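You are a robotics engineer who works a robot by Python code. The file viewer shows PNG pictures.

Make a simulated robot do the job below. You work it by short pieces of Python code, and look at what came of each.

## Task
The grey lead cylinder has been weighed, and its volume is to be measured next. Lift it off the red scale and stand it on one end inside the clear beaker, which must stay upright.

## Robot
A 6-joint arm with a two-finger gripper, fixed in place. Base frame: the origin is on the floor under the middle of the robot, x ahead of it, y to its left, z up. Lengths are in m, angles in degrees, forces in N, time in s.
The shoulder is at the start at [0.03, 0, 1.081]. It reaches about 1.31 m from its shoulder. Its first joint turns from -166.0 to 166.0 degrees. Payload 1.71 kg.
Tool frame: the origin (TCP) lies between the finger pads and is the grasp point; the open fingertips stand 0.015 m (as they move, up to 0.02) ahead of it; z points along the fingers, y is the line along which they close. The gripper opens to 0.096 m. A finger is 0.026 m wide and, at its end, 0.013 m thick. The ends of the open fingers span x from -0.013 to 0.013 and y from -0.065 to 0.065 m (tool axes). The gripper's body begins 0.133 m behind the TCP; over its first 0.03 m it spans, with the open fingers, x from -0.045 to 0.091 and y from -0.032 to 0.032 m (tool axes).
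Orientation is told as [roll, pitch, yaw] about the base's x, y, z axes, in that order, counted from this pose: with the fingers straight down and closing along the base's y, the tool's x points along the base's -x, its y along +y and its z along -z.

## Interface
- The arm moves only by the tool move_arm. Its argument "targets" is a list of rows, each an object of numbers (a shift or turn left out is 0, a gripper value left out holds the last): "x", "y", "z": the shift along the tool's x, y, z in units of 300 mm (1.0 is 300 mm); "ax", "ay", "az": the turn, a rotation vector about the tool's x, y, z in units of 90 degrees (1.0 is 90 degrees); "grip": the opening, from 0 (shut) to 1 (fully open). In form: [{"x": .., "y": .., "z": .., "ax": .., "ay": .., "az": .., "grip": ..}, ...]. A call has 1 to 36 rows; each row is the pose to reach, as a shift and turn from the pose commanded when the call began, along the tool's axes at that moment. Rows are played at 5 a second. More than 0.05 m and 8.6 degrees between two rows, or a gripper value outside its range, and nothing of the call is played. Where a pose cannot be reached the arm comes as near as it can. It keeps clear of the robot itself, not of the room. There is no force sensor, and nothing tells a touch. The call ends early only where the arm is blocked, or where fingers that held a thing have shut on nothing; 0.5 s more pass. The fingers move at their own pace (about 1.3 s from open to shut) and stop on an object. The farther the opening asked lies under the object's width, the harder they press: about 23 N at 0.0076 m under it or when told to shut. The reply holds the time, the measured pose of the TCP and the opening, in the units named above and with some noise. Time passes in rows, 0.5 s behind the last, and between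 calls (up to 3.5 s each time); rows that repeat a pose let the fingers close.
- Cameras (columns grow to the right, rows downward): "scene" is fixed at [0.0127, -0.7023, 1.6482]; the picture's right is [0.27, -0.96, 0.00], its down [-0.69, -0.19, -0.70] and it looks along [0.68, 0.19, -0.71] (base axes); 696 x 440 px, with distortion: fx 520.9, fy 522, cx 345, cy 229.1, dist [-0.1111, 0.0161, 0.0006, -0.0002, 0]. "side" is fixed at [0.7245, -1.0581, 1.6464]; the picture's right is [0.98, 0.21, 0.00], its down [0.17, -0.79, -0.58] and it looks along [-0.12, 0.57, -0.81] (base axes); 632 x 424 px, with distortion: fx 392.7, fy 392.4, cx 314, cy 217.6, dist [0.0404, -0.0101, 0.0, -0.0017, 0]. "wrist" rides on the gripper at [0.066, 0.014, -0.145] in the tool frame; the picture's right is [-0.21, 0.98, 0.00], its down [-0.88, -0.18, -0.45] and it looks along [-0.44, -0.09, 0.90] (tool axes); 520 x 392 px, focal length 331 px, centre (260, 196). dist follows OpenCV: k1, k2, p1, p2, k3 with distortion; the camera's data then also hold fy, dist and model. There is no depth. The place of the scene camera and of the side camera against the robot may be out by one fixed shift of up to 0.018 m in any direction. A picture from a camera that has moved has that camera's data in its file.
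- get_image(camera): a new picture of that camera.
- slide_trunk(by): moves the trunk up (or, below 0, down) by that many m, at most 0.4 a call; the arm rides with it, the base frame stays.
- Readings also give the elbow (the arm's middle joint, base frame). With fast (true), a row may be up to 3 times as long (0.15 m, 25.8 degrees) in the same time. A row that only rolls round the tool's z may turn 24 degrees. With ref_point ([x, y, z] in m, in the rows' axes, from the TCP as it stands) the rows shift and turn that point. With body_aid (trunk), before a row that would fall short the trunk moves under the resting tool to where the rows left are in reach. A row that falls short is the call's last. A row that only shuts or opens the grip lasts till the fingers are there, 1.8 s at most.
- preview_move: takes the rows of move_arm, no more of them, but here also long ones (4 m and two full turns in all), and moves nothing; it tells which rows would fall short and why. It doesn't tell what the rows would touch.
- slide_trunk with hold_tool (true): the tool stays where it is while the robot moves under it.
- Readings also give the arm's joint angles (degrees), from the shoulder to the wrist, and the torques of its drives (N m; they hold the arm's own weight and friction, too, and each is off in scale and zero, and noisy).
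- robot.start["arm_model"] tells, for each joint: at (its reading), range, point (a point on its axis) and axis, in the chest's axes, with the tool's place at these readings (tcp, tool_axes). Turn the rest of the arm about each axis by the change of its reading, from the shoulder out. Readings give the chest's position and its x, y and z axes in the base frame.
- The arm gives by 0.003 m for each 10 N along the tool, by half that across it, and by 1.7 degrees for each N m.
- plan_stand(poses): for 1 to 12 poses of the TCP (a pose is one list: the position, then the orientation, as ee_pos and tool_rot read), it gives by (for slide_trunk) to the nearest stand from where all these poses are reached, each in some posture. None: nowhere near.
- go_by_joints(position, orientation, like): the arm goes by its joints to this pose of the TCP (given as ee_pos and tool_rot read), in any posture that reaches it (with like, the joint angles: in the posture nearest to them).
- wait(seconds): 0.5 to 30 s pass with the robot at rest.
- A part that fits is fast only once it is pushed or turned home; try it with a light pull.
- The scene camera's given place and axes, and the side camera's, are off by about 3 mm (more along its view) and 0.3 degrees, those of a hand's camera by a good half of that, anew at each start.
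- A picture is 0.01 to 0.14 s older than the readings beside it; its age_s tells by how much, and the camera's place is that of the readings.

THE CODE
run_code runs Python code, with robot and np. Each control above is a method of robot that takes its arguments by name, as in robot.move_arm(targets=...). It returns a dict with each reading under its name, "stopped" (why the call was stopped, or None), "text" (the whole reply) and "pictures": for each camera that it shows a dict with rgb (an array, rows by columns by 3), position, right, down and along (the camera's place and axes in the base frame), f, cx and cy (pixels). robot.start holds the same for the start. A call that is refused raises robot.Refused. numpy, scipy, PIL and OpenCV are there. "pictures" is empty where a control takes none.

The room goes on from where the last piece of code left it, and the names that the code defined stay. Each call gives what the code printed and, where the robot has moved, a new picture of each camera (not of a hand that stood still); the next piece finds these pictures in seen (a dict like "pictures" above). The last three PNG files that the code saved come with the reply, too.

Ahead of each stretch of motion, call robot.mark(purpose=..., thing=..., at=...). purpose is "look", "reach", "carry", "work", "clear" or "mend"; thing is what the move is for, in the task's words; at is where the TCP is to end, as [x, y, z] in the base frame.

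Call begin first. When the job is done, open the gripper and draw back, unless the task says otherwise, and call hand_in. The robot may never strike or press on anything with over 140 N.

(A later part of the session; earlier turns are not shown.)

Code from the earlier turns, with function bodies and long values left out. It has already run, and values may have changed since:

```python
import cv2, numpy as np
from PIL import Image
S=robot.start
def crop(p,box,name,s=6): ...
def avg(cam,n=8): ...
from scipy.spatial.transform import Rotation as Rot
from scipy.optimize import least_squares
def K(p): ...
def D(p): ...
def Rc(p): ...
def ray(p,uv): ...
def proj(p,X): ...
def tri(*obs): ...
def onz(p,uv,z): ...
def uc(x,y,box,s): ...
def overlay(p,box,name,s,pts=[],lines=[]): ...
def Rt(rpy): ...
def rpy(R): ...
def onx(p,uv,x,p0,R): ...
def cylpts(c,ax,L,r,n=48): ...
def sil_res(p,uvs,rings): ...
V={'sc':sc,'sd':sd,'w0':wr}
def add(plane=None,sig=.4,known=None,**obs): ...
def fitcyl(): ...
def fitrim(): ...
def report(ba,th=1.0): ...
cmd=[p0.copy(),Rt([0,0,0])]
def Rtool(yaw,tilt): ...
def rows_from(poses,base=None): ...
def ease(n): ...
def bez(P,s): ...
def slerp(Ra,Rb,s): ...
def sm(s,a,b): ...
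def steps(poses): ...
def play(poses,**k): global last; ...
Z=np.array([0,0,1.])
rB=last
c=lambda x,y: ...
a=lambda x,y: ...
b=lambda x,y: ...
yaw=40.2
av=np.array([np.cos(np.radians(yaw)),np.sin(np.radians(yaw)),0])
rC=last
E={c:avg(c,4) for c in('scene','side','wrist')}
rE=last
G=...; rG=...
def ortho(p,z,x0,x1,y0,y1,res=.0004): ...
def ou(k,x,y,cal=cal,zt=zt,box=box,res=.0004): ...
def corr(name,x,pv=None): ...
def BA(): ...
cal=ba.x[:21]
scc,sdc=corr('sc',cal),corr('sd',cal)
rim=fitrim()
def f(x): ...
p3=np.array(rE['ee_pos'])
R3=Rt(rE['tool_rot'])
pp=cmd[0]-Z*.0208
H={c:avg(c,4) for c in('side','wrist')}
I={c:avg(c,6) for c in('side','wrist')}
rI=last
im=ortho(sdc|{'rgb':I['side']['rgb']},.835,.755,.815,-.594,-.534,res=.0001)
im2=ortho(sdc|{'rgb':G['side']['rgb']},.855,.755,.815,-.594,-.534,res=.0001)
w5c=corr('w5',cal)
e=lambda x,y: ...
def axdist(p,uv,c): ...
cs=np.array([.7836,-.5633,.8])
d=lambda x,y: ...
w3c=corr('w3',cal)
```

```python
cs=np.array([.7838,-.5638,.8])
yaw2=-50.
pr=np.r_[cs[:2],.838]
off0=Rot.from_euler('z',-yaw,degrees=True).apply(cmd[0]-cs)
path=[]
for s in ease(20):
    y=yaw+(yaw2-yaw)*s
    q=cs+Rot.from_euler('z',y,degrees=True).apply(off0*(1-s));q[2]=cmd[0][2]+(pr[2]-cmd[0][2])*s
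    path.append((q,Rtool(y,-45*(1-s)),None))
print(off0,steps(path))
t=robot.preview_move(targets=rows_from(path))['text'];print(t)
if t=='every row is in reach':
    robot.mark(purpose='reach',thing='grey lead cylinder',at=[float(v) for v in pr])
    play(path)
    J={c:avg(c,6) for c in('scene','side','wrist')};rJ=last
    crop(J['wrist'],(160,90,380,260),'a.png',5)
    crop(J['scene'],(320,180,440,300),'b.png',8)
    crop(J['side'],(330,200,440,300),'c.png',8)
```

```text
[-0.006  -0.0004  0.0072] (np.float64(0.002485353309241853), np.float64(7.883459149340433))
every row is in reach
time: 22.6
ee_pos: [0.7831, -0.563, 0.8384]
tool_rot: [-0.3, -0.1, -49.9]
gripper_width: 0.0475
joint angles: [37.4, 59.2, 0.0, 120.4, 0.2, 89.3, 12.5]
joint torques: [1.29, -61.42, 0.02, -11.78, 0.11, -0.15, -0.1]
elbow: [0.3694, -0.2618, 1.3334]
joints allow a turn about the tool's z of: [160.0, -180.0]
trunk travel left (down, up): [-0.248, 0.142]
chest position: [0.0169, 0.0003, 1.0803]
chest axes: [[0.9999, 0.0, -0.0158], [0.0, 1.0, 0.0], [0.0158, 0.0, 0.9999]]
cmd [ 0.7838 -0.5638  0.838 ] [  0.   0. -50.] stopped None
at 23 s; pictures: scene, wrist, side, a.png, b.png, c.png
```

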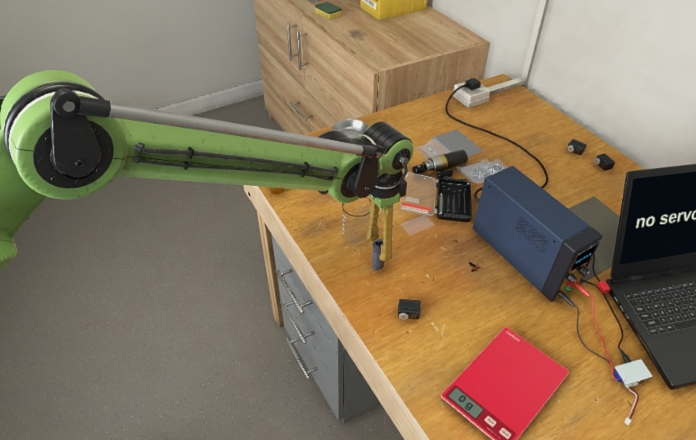

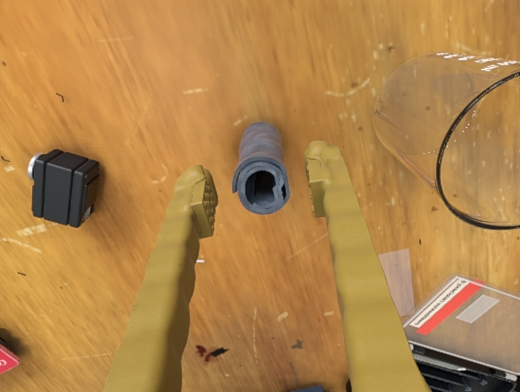

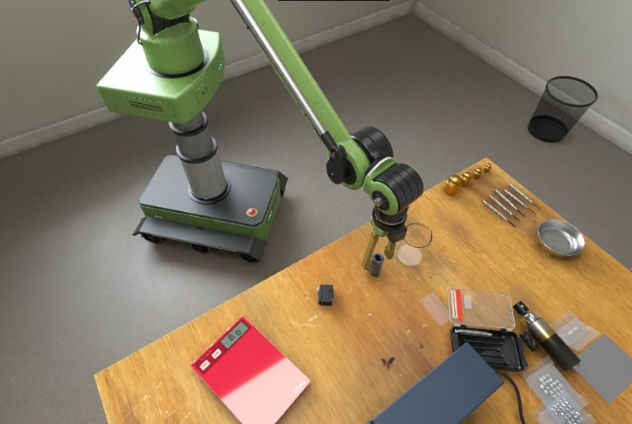

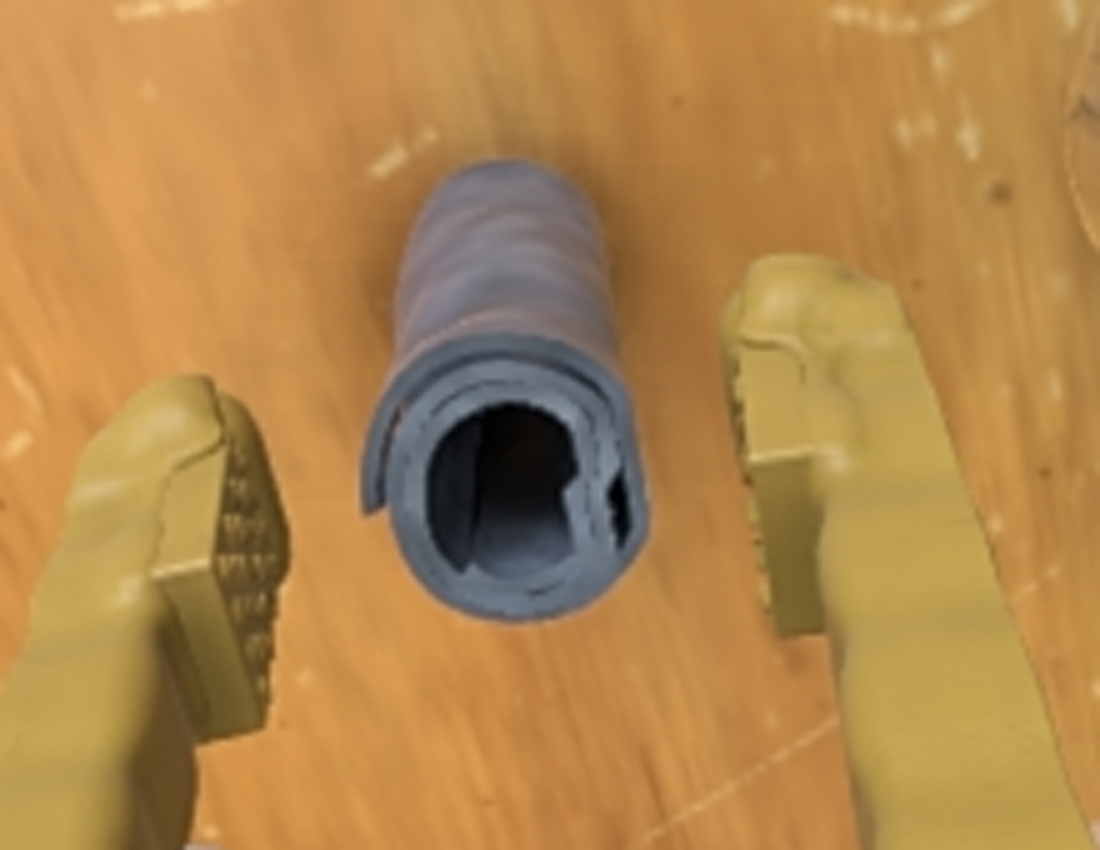

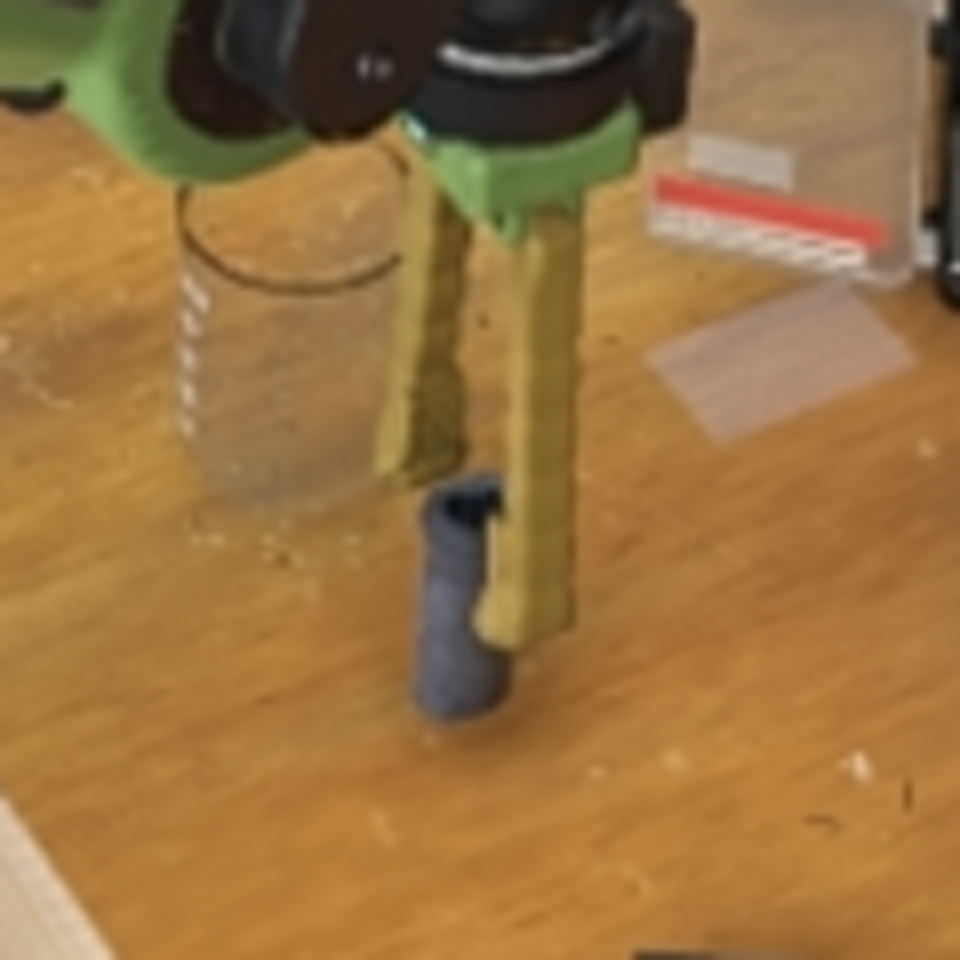

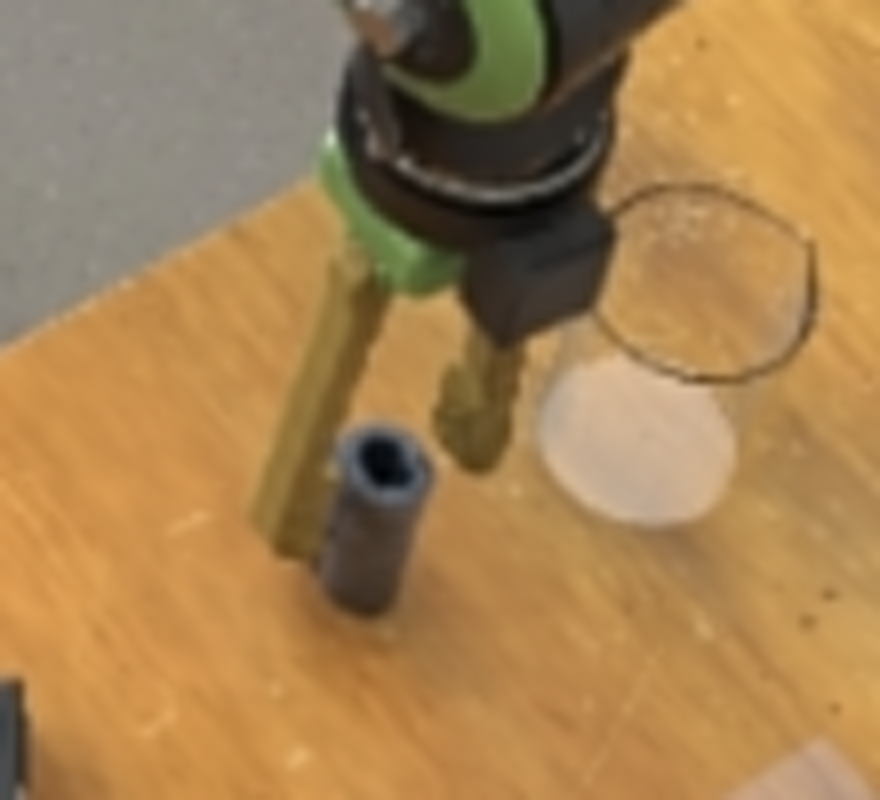

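```python
V['w6']=J['wrist'];w6c=corr('w6',cal)
p6=np.array(rJ['ee_pos']);R6=Rt(rJ['tool_rot'])
# camera in tool frame (mean over views, with calibration)
lst=[('w0',S),('w1',rB),('w2',rC),('w3',rE),('w4',rG),('w5',rI),('w6',rJ)]
cp=np.mean([Rt(r['tool_rot']).T@(corr(k,cal,{})['position']-r['ee_pos']) for k,r in lst],0)
cR=Rot.from_matrix([Rc(corr(k,cal,{}))@Rt(r['tool_rot']) for k,r in lst]).mean().as_matrix()
print(cp,cR)
def toolcam(p): return dict(p,position=cp,right=cR[0],down=cR[1],along=cR[2])
def toolpose(pc): 
    R=Rc(pc).T@cR;return pc['position']-R@cp,R
for k,r in lst: 
    q,Q=toolpose(corr(k,cal,{}));print(k,q,rpy(Q),r['ee_pos'],r['tool_rot'])
tc=toolcam(J['wrist'])
e=lambda x,y:uc(x,y,(160,90),5)
out=[(364,515),(362,470),(375,415),(405,370),(450,342),(500,332),(560,345),(605,372),(630,415),(640,470),(649,515),(640,555),(610,590),(570,615),(525,623),(470,612),(425,585),(398,545)]
zs=[.832]*8+[.833]*4+[.835]*6
q6,Q6=toolpose(w6c)
O=np.array([onz(w6c,e(*q),z) for q,z in zip(out,zs)]);Ot=(O-q6)@Q6;print(Ot*1000)
for an in range(-60,61,10):
    d=np.array([-np.sin(np.radians(an)),np.cos(np.radians(an))]);t=Ot[:,:2]@d;print(an,round(np.ptp(t)*1000,1),round((t.max()+t.min())*500,1))
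bot=[(405,250),(430,200),(465,168),(505,158),(550,170),(590,205),(608,255)]
print((np.array([onz(w6c,e(*q),.7625) for q in bot])-q6)@Q6*1000)
crop(J['wrist'],(360,40,520,250),'a.png',5)
im=ortho(w6c,.8555,rim[0]-.045,rim[0]+.045,rim[1]-.045,rim[1]+.045,res=.0001)
for r in(320,340,360):cv2.circle(im,(450,450),r,(0,255,255),1)
Image.fromarray(im).save('b.png')
```

```text
[ 0.0665  0.014  -0.1456] [[-0.2057  0.9786 -0.0006]
 [-0.8771 -0.1847 -0.4433]
 [-0.4339 -0.0907  0.8964]]
w0 [ 0.5108 -0.1935  1.1025] [-0.0904  0.0582  0.0169] [0.5112, -0.1925, 1.1032] [-0.1, 0.1, 0.0]
w1 [ 0.5609 -0.8533  0.8625] [ 0.1909 44.8904 41.4125] [0.5615, -0.8532, 0.862] [0.2, 44.7, 41.5]
w2 [ 0.5402 -0.8704  0.7983] [ 0.0388 45.0596 40.5219] [0.54, -0.8702, 0.7982] [0.0, 45.1, 40.5]
w3 [ 0.5443 -0.8677  0.8385] [ 0.1848 45.1599 40.1821] [0.5446, -0.8677, 0.8395] [0.1, 45.1, 40.2]
w4 [ 0.778  -0.5675  0.8286] [ -0.1179 -45.0937  40.0694] [0.7782, -0.5673, 0.8272] [-0.1, -45.0, 40.2]
w5 [ 0.7775 -0.5684  0.8064] [ -0.12   -45.1841  40.2385] [0.7783, -0.5685, 0.8062] [0.0, -45.1, 40.1]
w6 [ 0.7833 -0.5628  0.8383] [ -0.3508  -0.0899 -49.862 ] [0.7831, -0.563, 0.8384] [-0.3, -0.1, -49.9]
[[ -2.3184 -14.7832   6.4131]
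 [  2.6042 -13.7629   6.3991]
 [  8.1346 -11.0559   6.3738]
 [ 12.144   -7.0536   6.343 ]
 [ 14.0663  -2.1186   6.3098]
 [ 14.0771   2.8313   6.2795]
 [ 11.5929   8.2478   6.2502]
 [  7.9606  12.0161   6.2328]
 [  3.4177  13.6271   5.2301]
 [ -2.6213  13.5847   5.2398]
 [ -7.7266  13.6299   5.2475]
 [-12.0278  11.9688   5.2645]
 [-14.3268   8.3181   3.2904]
 [-16.37     3.7727   3.3214]
 [-16.3569  -0.9479   3.3503]
 [-13.937   -6.2244   3.3788]
 [ -9.9271 -10.043    3.3959]
 [ -4.9169 -11.673    3.398 ]]
-60 29.3 -0.5
-50 28.9 -0.2
-40 28.4 0.1
-30 28.3 0.2
-20 28.7 -0.3
-10 29.0 -0.5
0 28.4 -0.6
10 28.9 0.3
20 29.3 0.8
30 30.0 1.4
40 30.6 1.6
50 30.7 1.5
60 30.6 1.3
[[  4.372  -12.6085  75.8906]
 [ 10.4794  -7.6703  75.8508]
 [ 13.7781  -2.0785  75.8114]
 [ 13.9997   3.4648  75.7771]
 [ 11.1743   9.059   75.7473]
 [  5.3641  13.4512  75.7295]
 [ -2.0291  14.5982  75.7341]]
at 23 s; pictures: a.png, b.png
```

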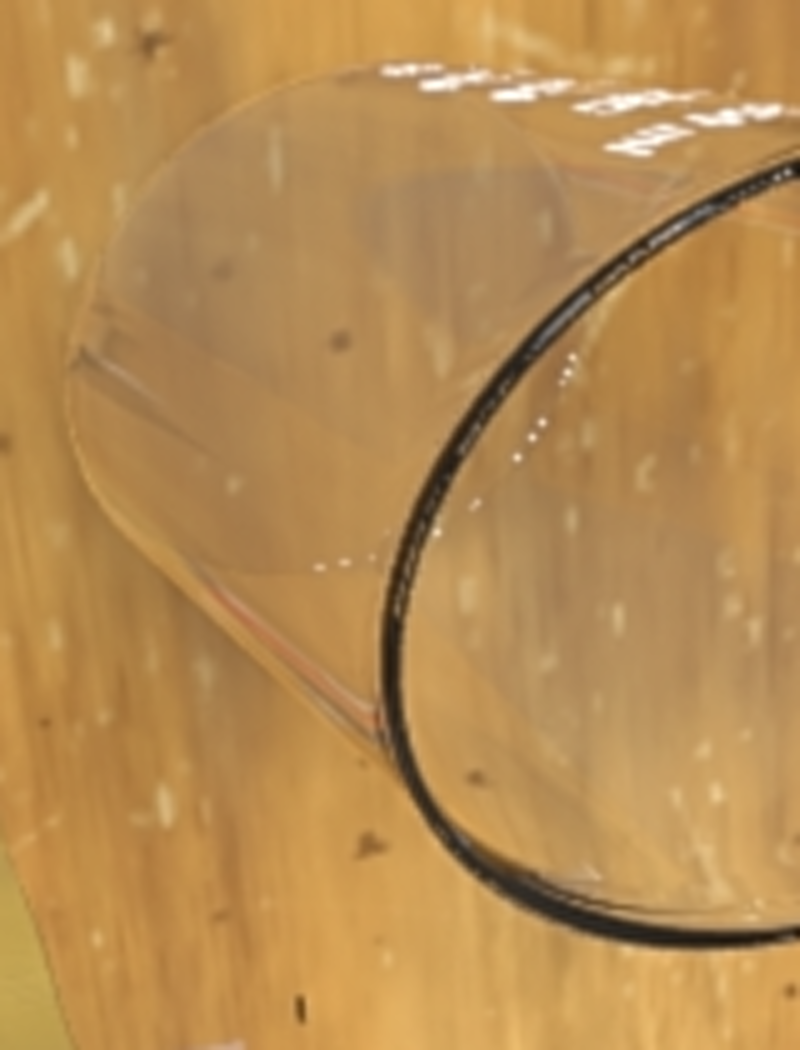

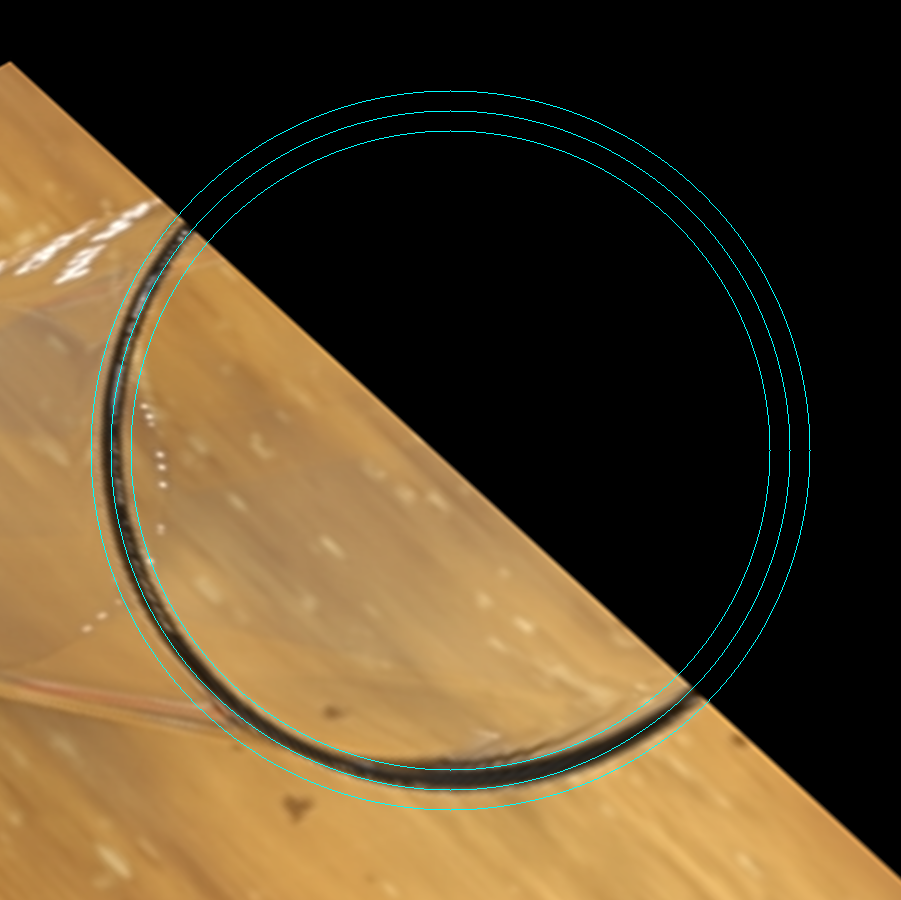

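```python
pr2=cmd[0]+cmd[1]@np.array([-.0008,0,.001])
robot.mark(purpose='reach',thing='grey lead cylinder',at=[float(v) for v in pr2])
play([(pr2,cmd[1],.044),(pr2,cmd[1],0.)])
Kk={c:avg(c,6) for c in('scene','side','wrist')};rK=last
crop(Kk['wrist'],(160,90,380,260),'a.png',5)
crop(Kk['scene'],(340,195,420,285),'b.png',10)
crop(Kk['side'],(345,215,425,290),'c.png',10)
```

```text
time: 23.9
ee_pos: [0.7838, -0.5646, 0.8383]
tool_rot: [-0.2, -0.1, -49.9]
gripper_width: 0.0275
joint angles: [37.4, 59.5, 0.0, 120.3, 0.3, 89.4, 12.5]
joint torques: [1.81, -59.78, -0.87, -12.08, 0.02, 0.02, -0.11]
elbow: [0.3704, -0.2616, 1.3324]
joints allow a turn about the tool's z of: [160.0, -180.0]
trunk travel left (down, up): [-0.248, 0.142]
chest position: [0.0169, 0.0003, 1.0803]
chest axes: [[0.9999, 0.0, -0.0158], [0.0, 1.0, 0.0], [0.0158, 0.0, 0.9999]]
cmd [ 0.7843 -0.5644  0.837 ] [  0.   0. -50.] stopped None
at 24 s; pictures: scene, wrist, side, a.png, b.png, c.png
```

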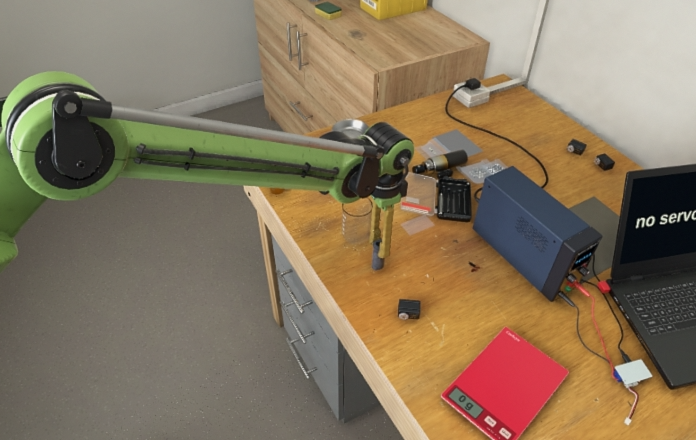

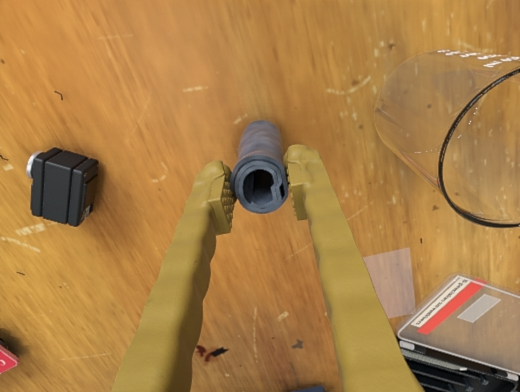

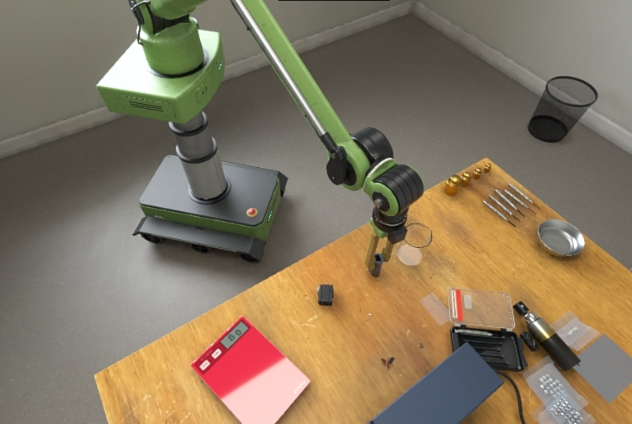

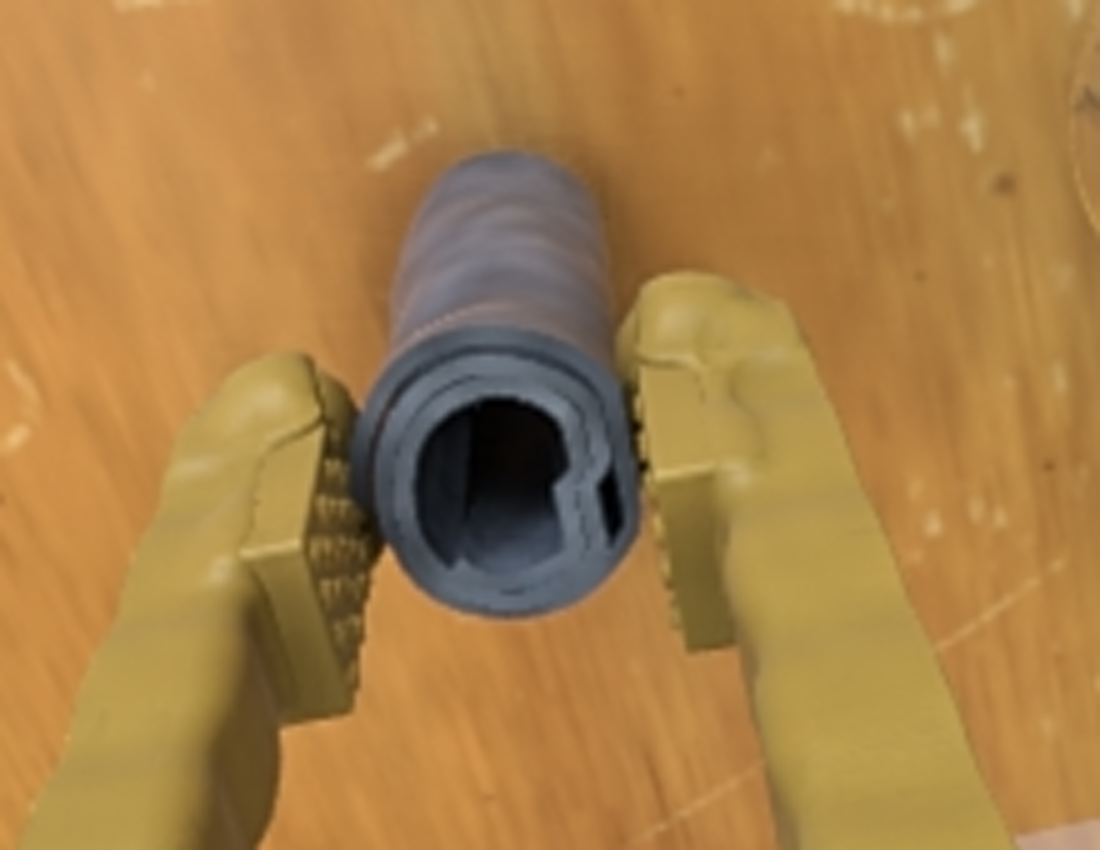

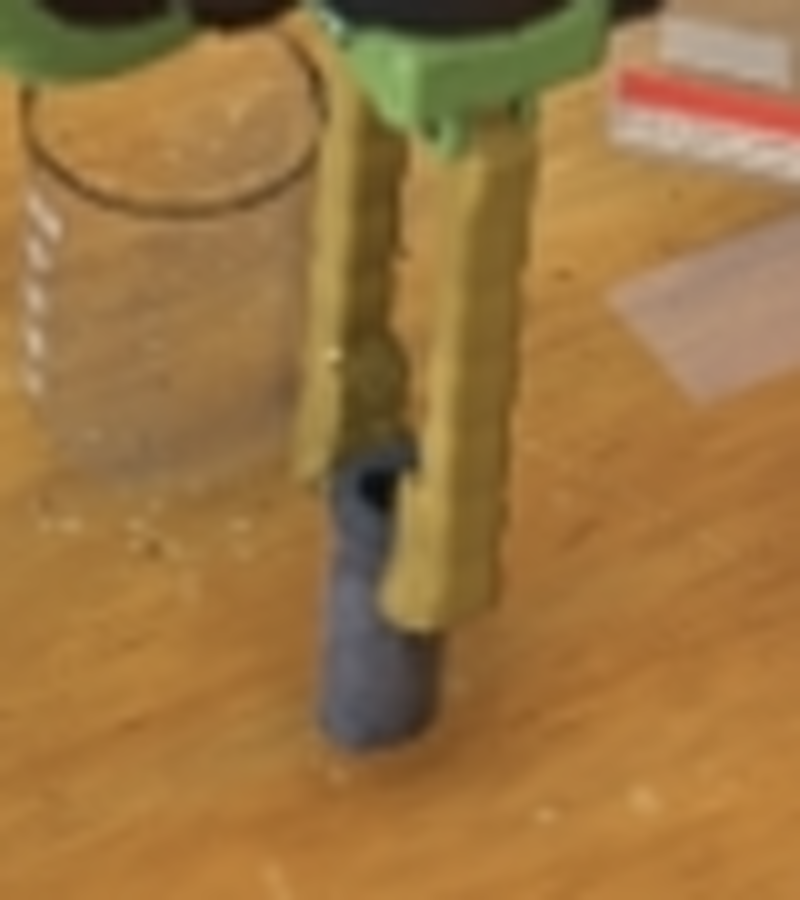

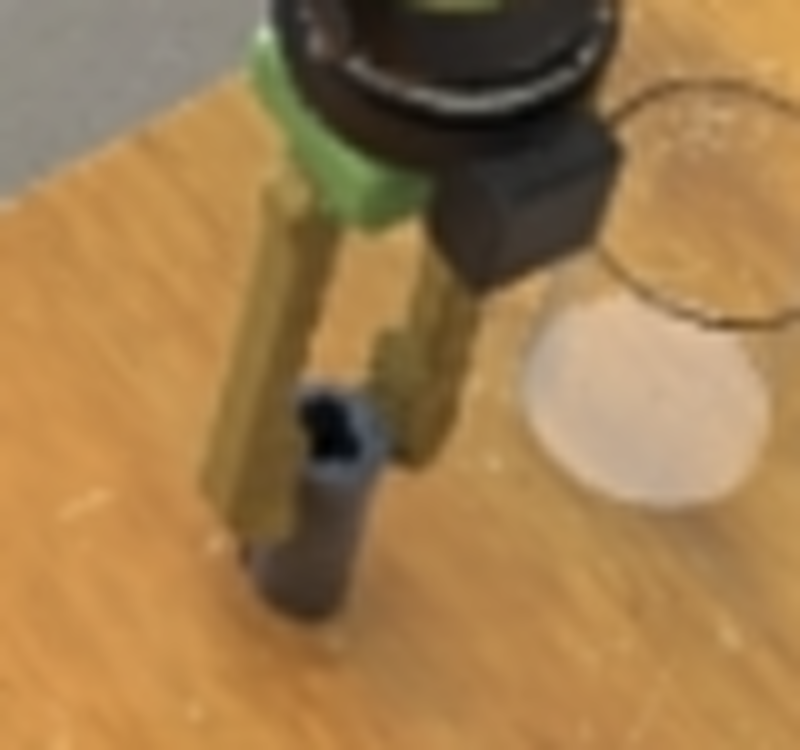

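```python
V['w7']=Kk['wrist'];tc=toolcam(Kk['wrist']);e=lambda x,y:uc(x,y,(160,90),5)
def supp(p,uv,q=np.zeros(3),Q=np.eye(3),at=None):
    o,d=ray(p,uv);o=Q.T@(o-q);d=Q.T@d
    n=np.array([-d[1],d[0]]);n/=np.linalg.norm(n);h=o[:2]@n
    if h<0:n,h=-n,-h
    c=n*h if at is None else np.array(at)
    t=((c-o[:2])@d[:2])/(d[:2]@d[:2])
    return 'ang %.1f h %.1f z %.1f'%(np.degrees(np.arctan2(abs(n[0]),abs(n[1]))),h*1000,(o[2]+t*d[2])*1000)
for q in [(786,305),(812,360),(840,430),(868,520),(900,610),(935,680),(970,755),(1012,840)]:print('R',q,supp(tc,e(*q),at=(.008,.03)))
for q in [(180,432),(160,490),(143,550),(118,610),(85,680),(50,770),(22,840)]:print('L',q,supp(tc,e(*q),at=(.008,-.03)))
I3=np.eye(3);O3=np.zeros(3)
for nm,a_,b_ in [('R',(657,478),(688,652)),('L',(304,545),(350,712)),('Rback',(715,468),(740,645)),('Lback',(243,556),(283,725))]:
    for x in (.007,.008,.009,.010,.011): print(nm,x,onx(tc,e(*a_),x,O3,I3)*1000,onx(tc,e(*b_),-x,O3,I3)*1000)
p7=np.array(rK['ee_pos']);R7=Rt(rK['tool_rot'])
a=lambda x,y:uc(x,y,(340,195),10);b=lambda x,y:uc(x,y,(345,215),10)
for q in [(296,460),(303,380),(310,300),(320,200),(498,600),(505,520),(513,420),(523,300)]:print('sc',q,supp(scc,a(*q),p7,R7,at=(.008,.03) if q[0]<400 else (-.008,-.03)))
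for q in [(200,480),(217,410),(240,310),(262,220),(455,430),(468,360),(480,310)]:print('sd',q,supp(sdc,b(*q),p7,R7,at=(.008,-.03) if q[0]<400 else (-.008,.03)))
```

```text
R (786, 305) ang 16.4 h 32.1 z 13.9
R (812, 360) ang 16.3 h 32.1 z -1.8
R (840, 430) ang 15.9 h 31.7 z -18.0
R (868, 520) ang 15.0 h 30.7 z -34.2
R (900, 610) ang 14.5 h 30.2 z -47.7
R (935, 680) ang 14.7 h 30.4 z -56.9
R (970, 755) ang 14.8 h 30.5 z -65.2
R (1012, 840) ang 14.9 h 30.6 z -73.4
L (180, 432) ang 38.4 h 30.3 z 9.7
L (160, 490) ang 38.0 h 29.9 z -3.8
L (143, 550) ang 37.4 h 29.3 z -15.7
L (118, 610) ang 37.3 h 29.2 z -26.5
L (85, 680) ang 37.5 h 29.4 z -37.6
L (50, 770) ang 37.3 h 29.2 z -49.4
L (22, 840) ang 37.2 h 29.1 z -57.4
R 0.007 [  7.      14.9236 -18.0044] [ -7.      14.7777 -23.6158]
R 0.008 [  8.      14.9074 -20.1496] [ -8.      14.7889 -21.9557]
R 0.009 [  9.      14.8911 -22.2948] [ -9.      14.8    -20.2955]
R 0.01 [ 10.      14.8749 -24.4399] [-10.      14.8112 -18.6354]
R 0.011 [ 11.      14.8587 -26.5851] [-11.      14.8223 -16.9753]
L 0.007 [  7.     -15.9318 -17.984 ] [ -7.     -14.9225 -23.4699]
L 0.008 [  8.     -15.4294 -20.1295] [ -8.     -15.3155 -21.8078]
L 0.009 [  9.    -14.927 -22.275] [ -9.     -15.7085 -20.1457]
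L 0.01 [ 10.     -14.4245 -24.4205] [-10.     -16.1015 -18.4835]
L 0.011 [ 11.     -13.9221 -26.566 ] [-11.     -16.4945 -16.8214]
Rback 0.007 [  7.      19.8543 -18.2051] [ -7.     19.197 -23.997]
Rback 0.008 [  8.      19.7552 -20.3469] [ -8.      19.2683 -22.342 ]
Rback 0.009 [  9.      19.6561 -22.4887] [ -9.      19.3396 -20.687 ]
Rback 0.01 [ 10.      19.5569 -24.6305] [-10.      19.4109 -19.0321]
Rback 0.011 [ 11.      19.4578 -26.7723] [-11.      19.4822 -17.3771]
Lback 0.007 [  7.     -21.4068 -17.8639] [ -7.     -20.9292 -23.6237]
Lback 0.008 [  8.     -20.8123 -20.0114] [ -8.     -21.4039 -21.9637]
Lback 0.009 [  9.     -20.2179 -22.159 ] [ -9.     -21.8786 -20.3036]
Lback 0.01 [ 10.     -19.6234 -24.3065] [-10.     -22.3534 -18.6436]
Lback 0.011 [ 11.     -19.0289 -26.454 ] [-11.     -22.8281 -16.9836]
sc (296, 460) ang 61.7 h 22.4 z 19.9
sc (303, 380) ang 61.7 h 21.7 z -5.5
sc (310, 300) ang 61.6 h 21.1 z -30.0
sc (320, 200) ang 61.6 h 20.1 z -59.8
sc (498, 600) ang 58.3 h 23.7 z 12.5
sc (505, 520) ang 58.3 h 23.6 z -12.6
sc (513, 420) ang 58.4 h 23.4 z -42.9
sc (523, 300) ang 58.4 h 23.2 z -77.8
sd (200, 480) ang 42.7 h 28.5 z 13.9
sd (217, 410) ang 42.8 h 28.1 z -19.5
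sd (240, 310) ang 42.8 h 27.8 z -63.9
sd (262, 220) ang 42.8 h 27.3 z -101.1
sd (455, 430) ang 49.1 h 26.6 z 12.6
sd (468, 360) ang 48.9 h 24.6 z -18.9
sd (480, 310) ang 48.8 h 23.9 z -40.8
at 24 s; pictures: none, as the robot has not moved
```

```python
Rb=Rtool(-56,0)
pb=np.array([rim[0],rim[1],.945])
P_=[cmd[0],cmd[0]+Z*.09,cmd[0]+Z*.16,pb+Z*.045,pb]
path=[(bez(P_,s),slerp(cmd[1],Rb,sm(s,.1,1)),None) for s in ease(18)]
print(steps(path))
for q,_,_ in path: print(round(np.linalg.norm(q[:2]-rim[:2]),3),round(q[2]-.077-.857,3),end=' | ')
ok=all(np.linalg.norm(q[:2]-rim[:2])>.07 or q[2]-.077-.857>.008 for q,_,_ in path)
t=robot.preview_move(targets=rows_from(path))['text'];print(t,ok)
if ok and t=='every row is in reach':
    robot.mark(purpose='carry',thing='grey lead cylinder',at=[float(rim[0]),float(rim[1]),.841])
    play(path)
    M={c:avg(c,6) for c in('scene','side','wrist')};rM=last
    crop(M['wrist'],(130,20,400,260),'a.png',4)
    crop(M['scene'],(320,150,400,255),'b.png',9)
    crop(M['side'],(380,175,460,275),'c.png',9)
```

```text
(np.float64(0.020329741850976694), np.float64(0.8653613169394012))
0.109 -0.094 | 0.109 -0.086 | 0.109 -0.073 | 0.109 -0.057 | 0.107 -0.038 | 0.104 -0.018 | 0.098 0.001 | 0.088 0.018 | 0.075 0.03 | 0.06 0.038 | 0.044 0.041 | 0.029 0.04 | 0.016 0.035 | 0.008 0.029 | 0.003 0.022 | 0.001 0.016 | 0.0 0.012 | 0.0 0.011 | every row is in reach True
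time: 27.9
ee_pos: [0.8643, -0.492, 0.9447]
tool_rot: [0.0, 0.1, -55.8]
gripper_width: 0.0275
joint angles: [31.1, 56.4, 0.0, 108.5, 0.5, 89.3, 24.7]
joint torques: [1.05, -63.08, -0.44, -14.55, 0.14, 0.03, -0.13]
elbow: [0.3861, -0.214, 1.3551]
joints allow a turn about the tool's z of: [140.0, -190.0]
trunk travel left (down, up): [-0.248, 0.142]
chest position: [0.0169, -0.0006, 1.0809]
chest axes: [[0.9999, 0.0, -0.0162], [0.0, 1.0, 0.0002], [0.0162, -0.0002, 0.9999]]
cmd [ 0.8667 -0.4923  0.945 ] [  0.   0. -56.] stopped None
at 28 s; pictures: scene, wrist, side, a.png, b.png, c.png
```

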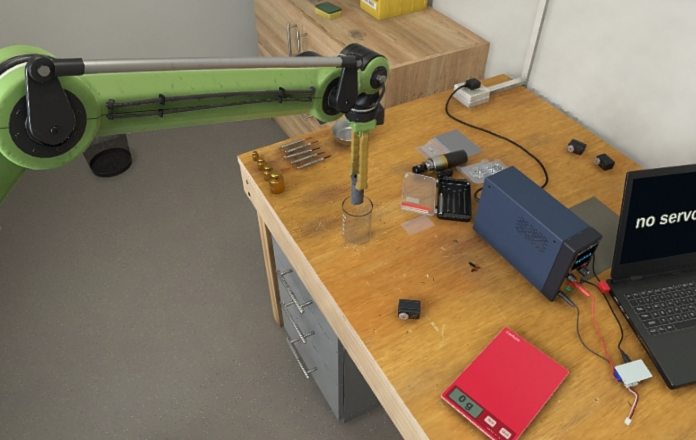

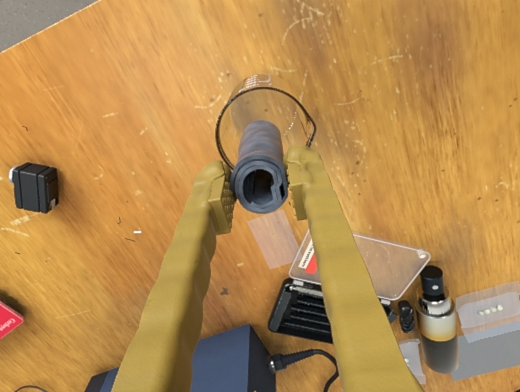

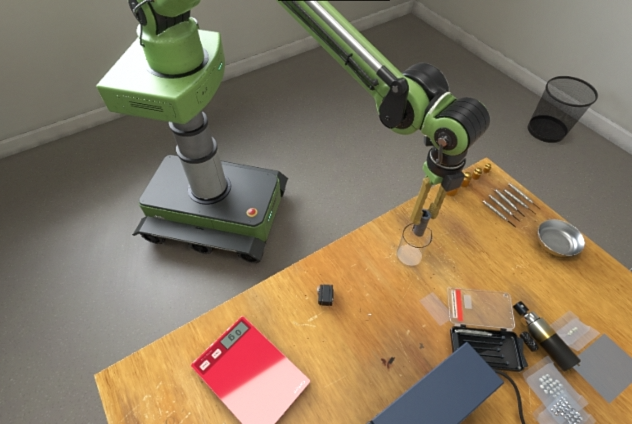

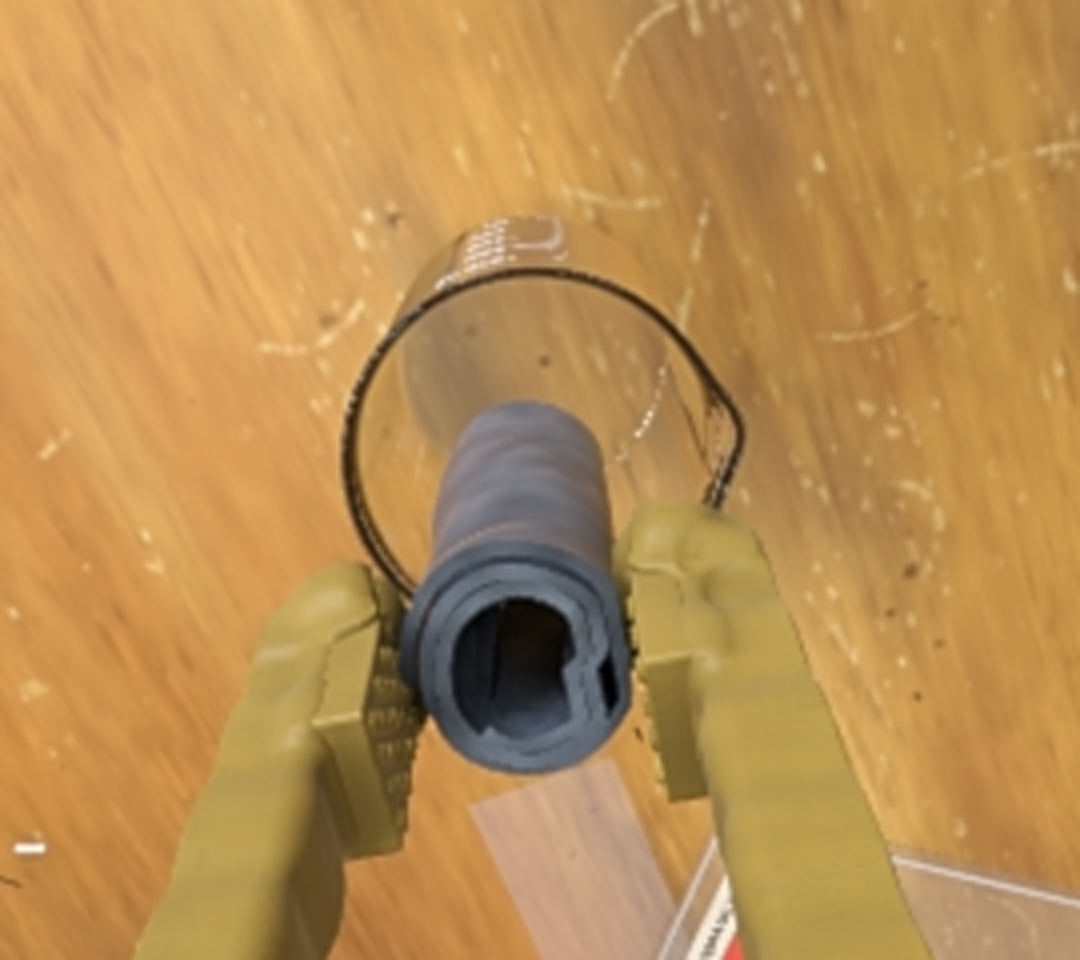

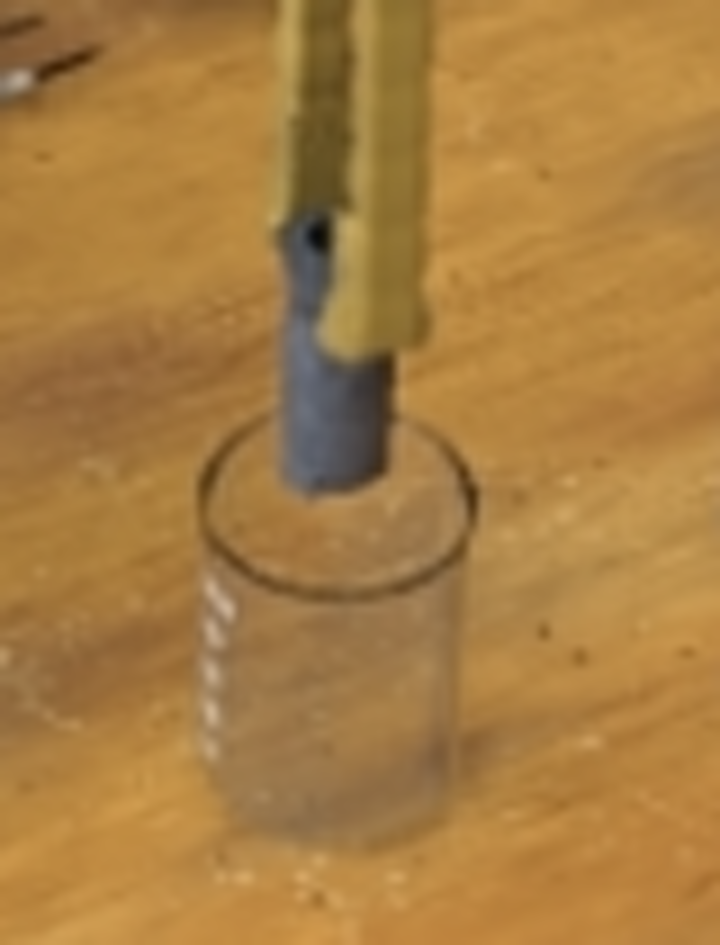

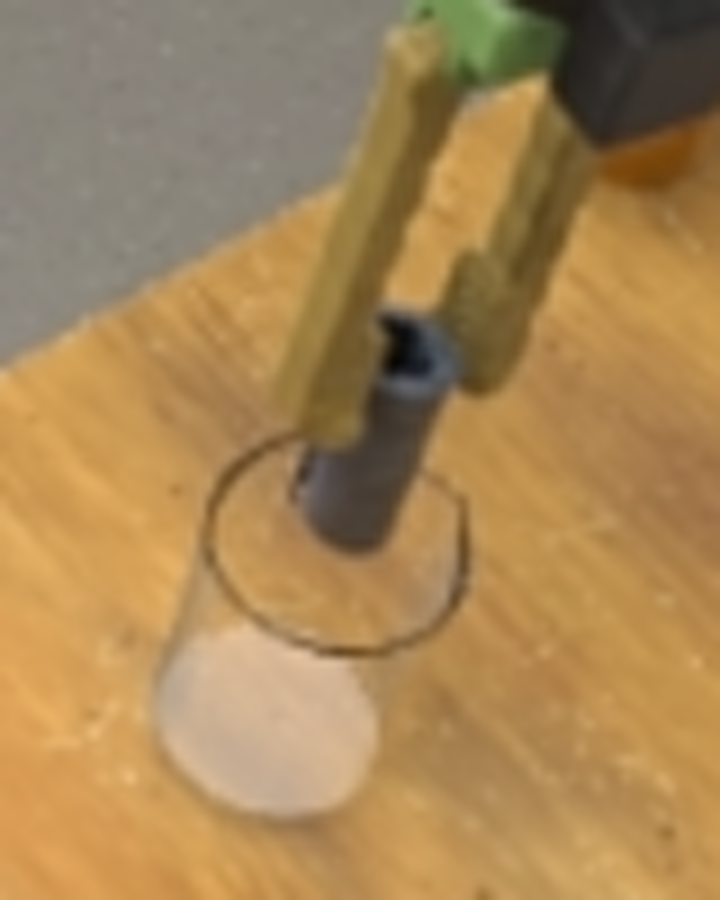

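```python
V['w8']=M['wrist']
from scipy.ndimage import map_coordinates
def rimpts(p,c,z,angs,r0=.030,r1=.039):
    g=p['rgb'].astype(float)[...,0];out=[]
    for an in np.radians(angs):
        rr=np.linspace(r0,r1,91);X=np.c_[c[0]+rr*np.cos(an),c[1]+rr*np.sin(an),np.full(91,z)]
        uv=proj(p,X)
        if uv.min()<1 or uv[:,0].max()>g.shape[1]-2 or uv[:,1].max()>g.shape[0]-2: continue
        v=map_coordinates(g,[uv[:,1],uv[:,0]],order=3)
        bg=min(v[:8].mean(),v[-8:].mean())
        if bg-v.min()<50: continue
        i=np.where(v<(bg+v.min())/2)[0]
        out.append((uv[i[0]],uv[i[-1]]))
    return np.array(out)
def circ(P):
    o=least_squares(lambda x:np.linalg.norm(P[:,:2]-x[:2],axis=1)-x[2],np.r_[P[:,:2].mean(0),.034],loss='soft_l1',f_scale=.0002,x_scale=.001);return o.x,np.std(o.fun)
def rimtool(p,zt_,angs,c=(0,0),name='a.png'):
    tc=toolcam(p);U=rimpts(tc,c,zt_,angs);res=[]
    for j in(0,1):
        x,s=circ(np.array([onz(tc,u,zt_) for u in U[:,j]]));print('inner' if j==0 else 'outer',len(U),x*1000,round(s*1000,2));res.append(x)
    im=ortho(tc,zt_,-.045,.045,-.045,.045,res=.0001)
    for r in(320,340):cv2.circle(im,(450,450),r,(0,255,255),1)
    cv2.line(im,(450,0),(450,900),(0,255,0),1)
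    Image.fromarray(im).save(name);return res
q8,Q8=toolpose(corr('w8',cal));print(q8,rpy(Q8))
angs=np.arange(-125,60,3)
r_=rimtool(M['wrist'],q8[2]-.8548,angs)
print(q8+Q8@np.r_[r_[1][:2],q8[2]-.8548])
# joint fit, world frame
UU={k:rimpts(corr(k,cal),rim,.855,an) for k,an in(('w8',np.arange(65,245,4)),('w6',np.arange(140,315,4)),('w7',np.arange(140,315,4)))}
for j in(0,1):
    def f(x): return np.concatenate([[np.linalg.norm(onz(CC[k],u,x[2])[:2]-x[:2])-x[3] for u in U[:,j]] for k,U in UU.items()])
    CC={k:corr(k,cal) for k in UU}
    o=least_squares(f,rim,x_scale=.001);print(o.x,np.std(o.fun))
```

```text
[ 0.8659 -0.492   0.9445] [ -0.0364   0.0831 -55.7632]
inner 48 [-0.9252  2.558  33.6552] 0.15
outer 48 [-0.6543  2.4616 34.788 ] 0.38
[ 0.8682 -0.4911  0.8548]
[ 0.8689 -0.4917  0.8526  0.0339] 0.0006936039625409526
[ 0.8689 -0.492   0.8528  0.0357] 0.000606270234422448
at 28 s; pictures: a.png
```

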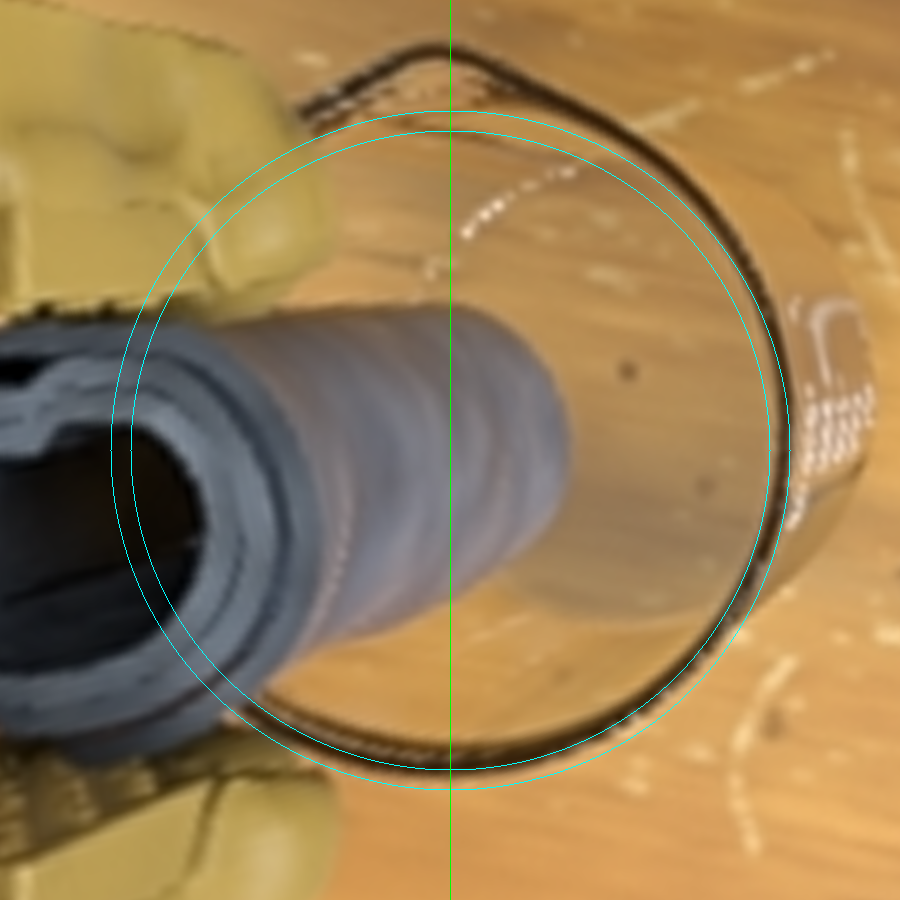

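```python
tgt=cmd[0]+cmd[1]@np.array([-.0008,.0022,0]);tgt[2]=.881
play([(bez([cmd[0],np.r_[tgt[:2],.915],tgt],s),cmd[1],None) for s in ease(9)])
N={c:avg(c,6) for c in('scene','side','wrist')};rN=last;V['w9']=N['wrist']
q9,Q9=toolpose(corr('w9',cal));print(q9,rpy(Q9))
r_=rimtool(N['wrist'],q9[2]-.8545,np.arange(-66,58,3))
crop(N['wrist'],(150,40,380,240),'b.png',5)
Image.fromarray(np.hstack([overlay(N['scene'],(330,170,390,255),None,10),overlay(N['side'],(388,190,448,275),None,10)])).save('c.png')
```

```text
time: 29.9
ee_pos: [0.8682, -0.4922, 0.8787]
tool_rot: [0.0, 0.1, -55.8]
gripper_width: 0.0275
joint angles: [31.0, 60.2, 0.0, 113.4, 0.5, 89.3, 24.7]
joint torques: [0.9, -63.93, -0.39, -14.71, 0.18, -0.01, -0.1]
elbow: [0.3989, -0.2221, 1.3279]
joints allow a turn about the tool's z of: [140.0, -190.0]
trunk travel left (down, up): [-0.248, 0.142]
chest position: [0.0168, -0.0006, 1.0809]
chest axes: [[0.9999, 0.0, -0.0161], [0.0, 1.0, 0.0002], [0.0161, -0.0002, 0.9999]]
cmd [ 0.869  -0.4918  0.881 ] [  0.   0. -56.] stopped None
[ 0.8686 -0.4928  0.8801] [ -0.015    0.1085 -55.7389]
inner 42 [ 2.1961  1.3065 32.4254] 0.09
outer 42 [ 0.6856  0.9004 35.0021] 0.13
at 30 s; pictures: scene, wrist, side, a.png, b.png, c.png
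```

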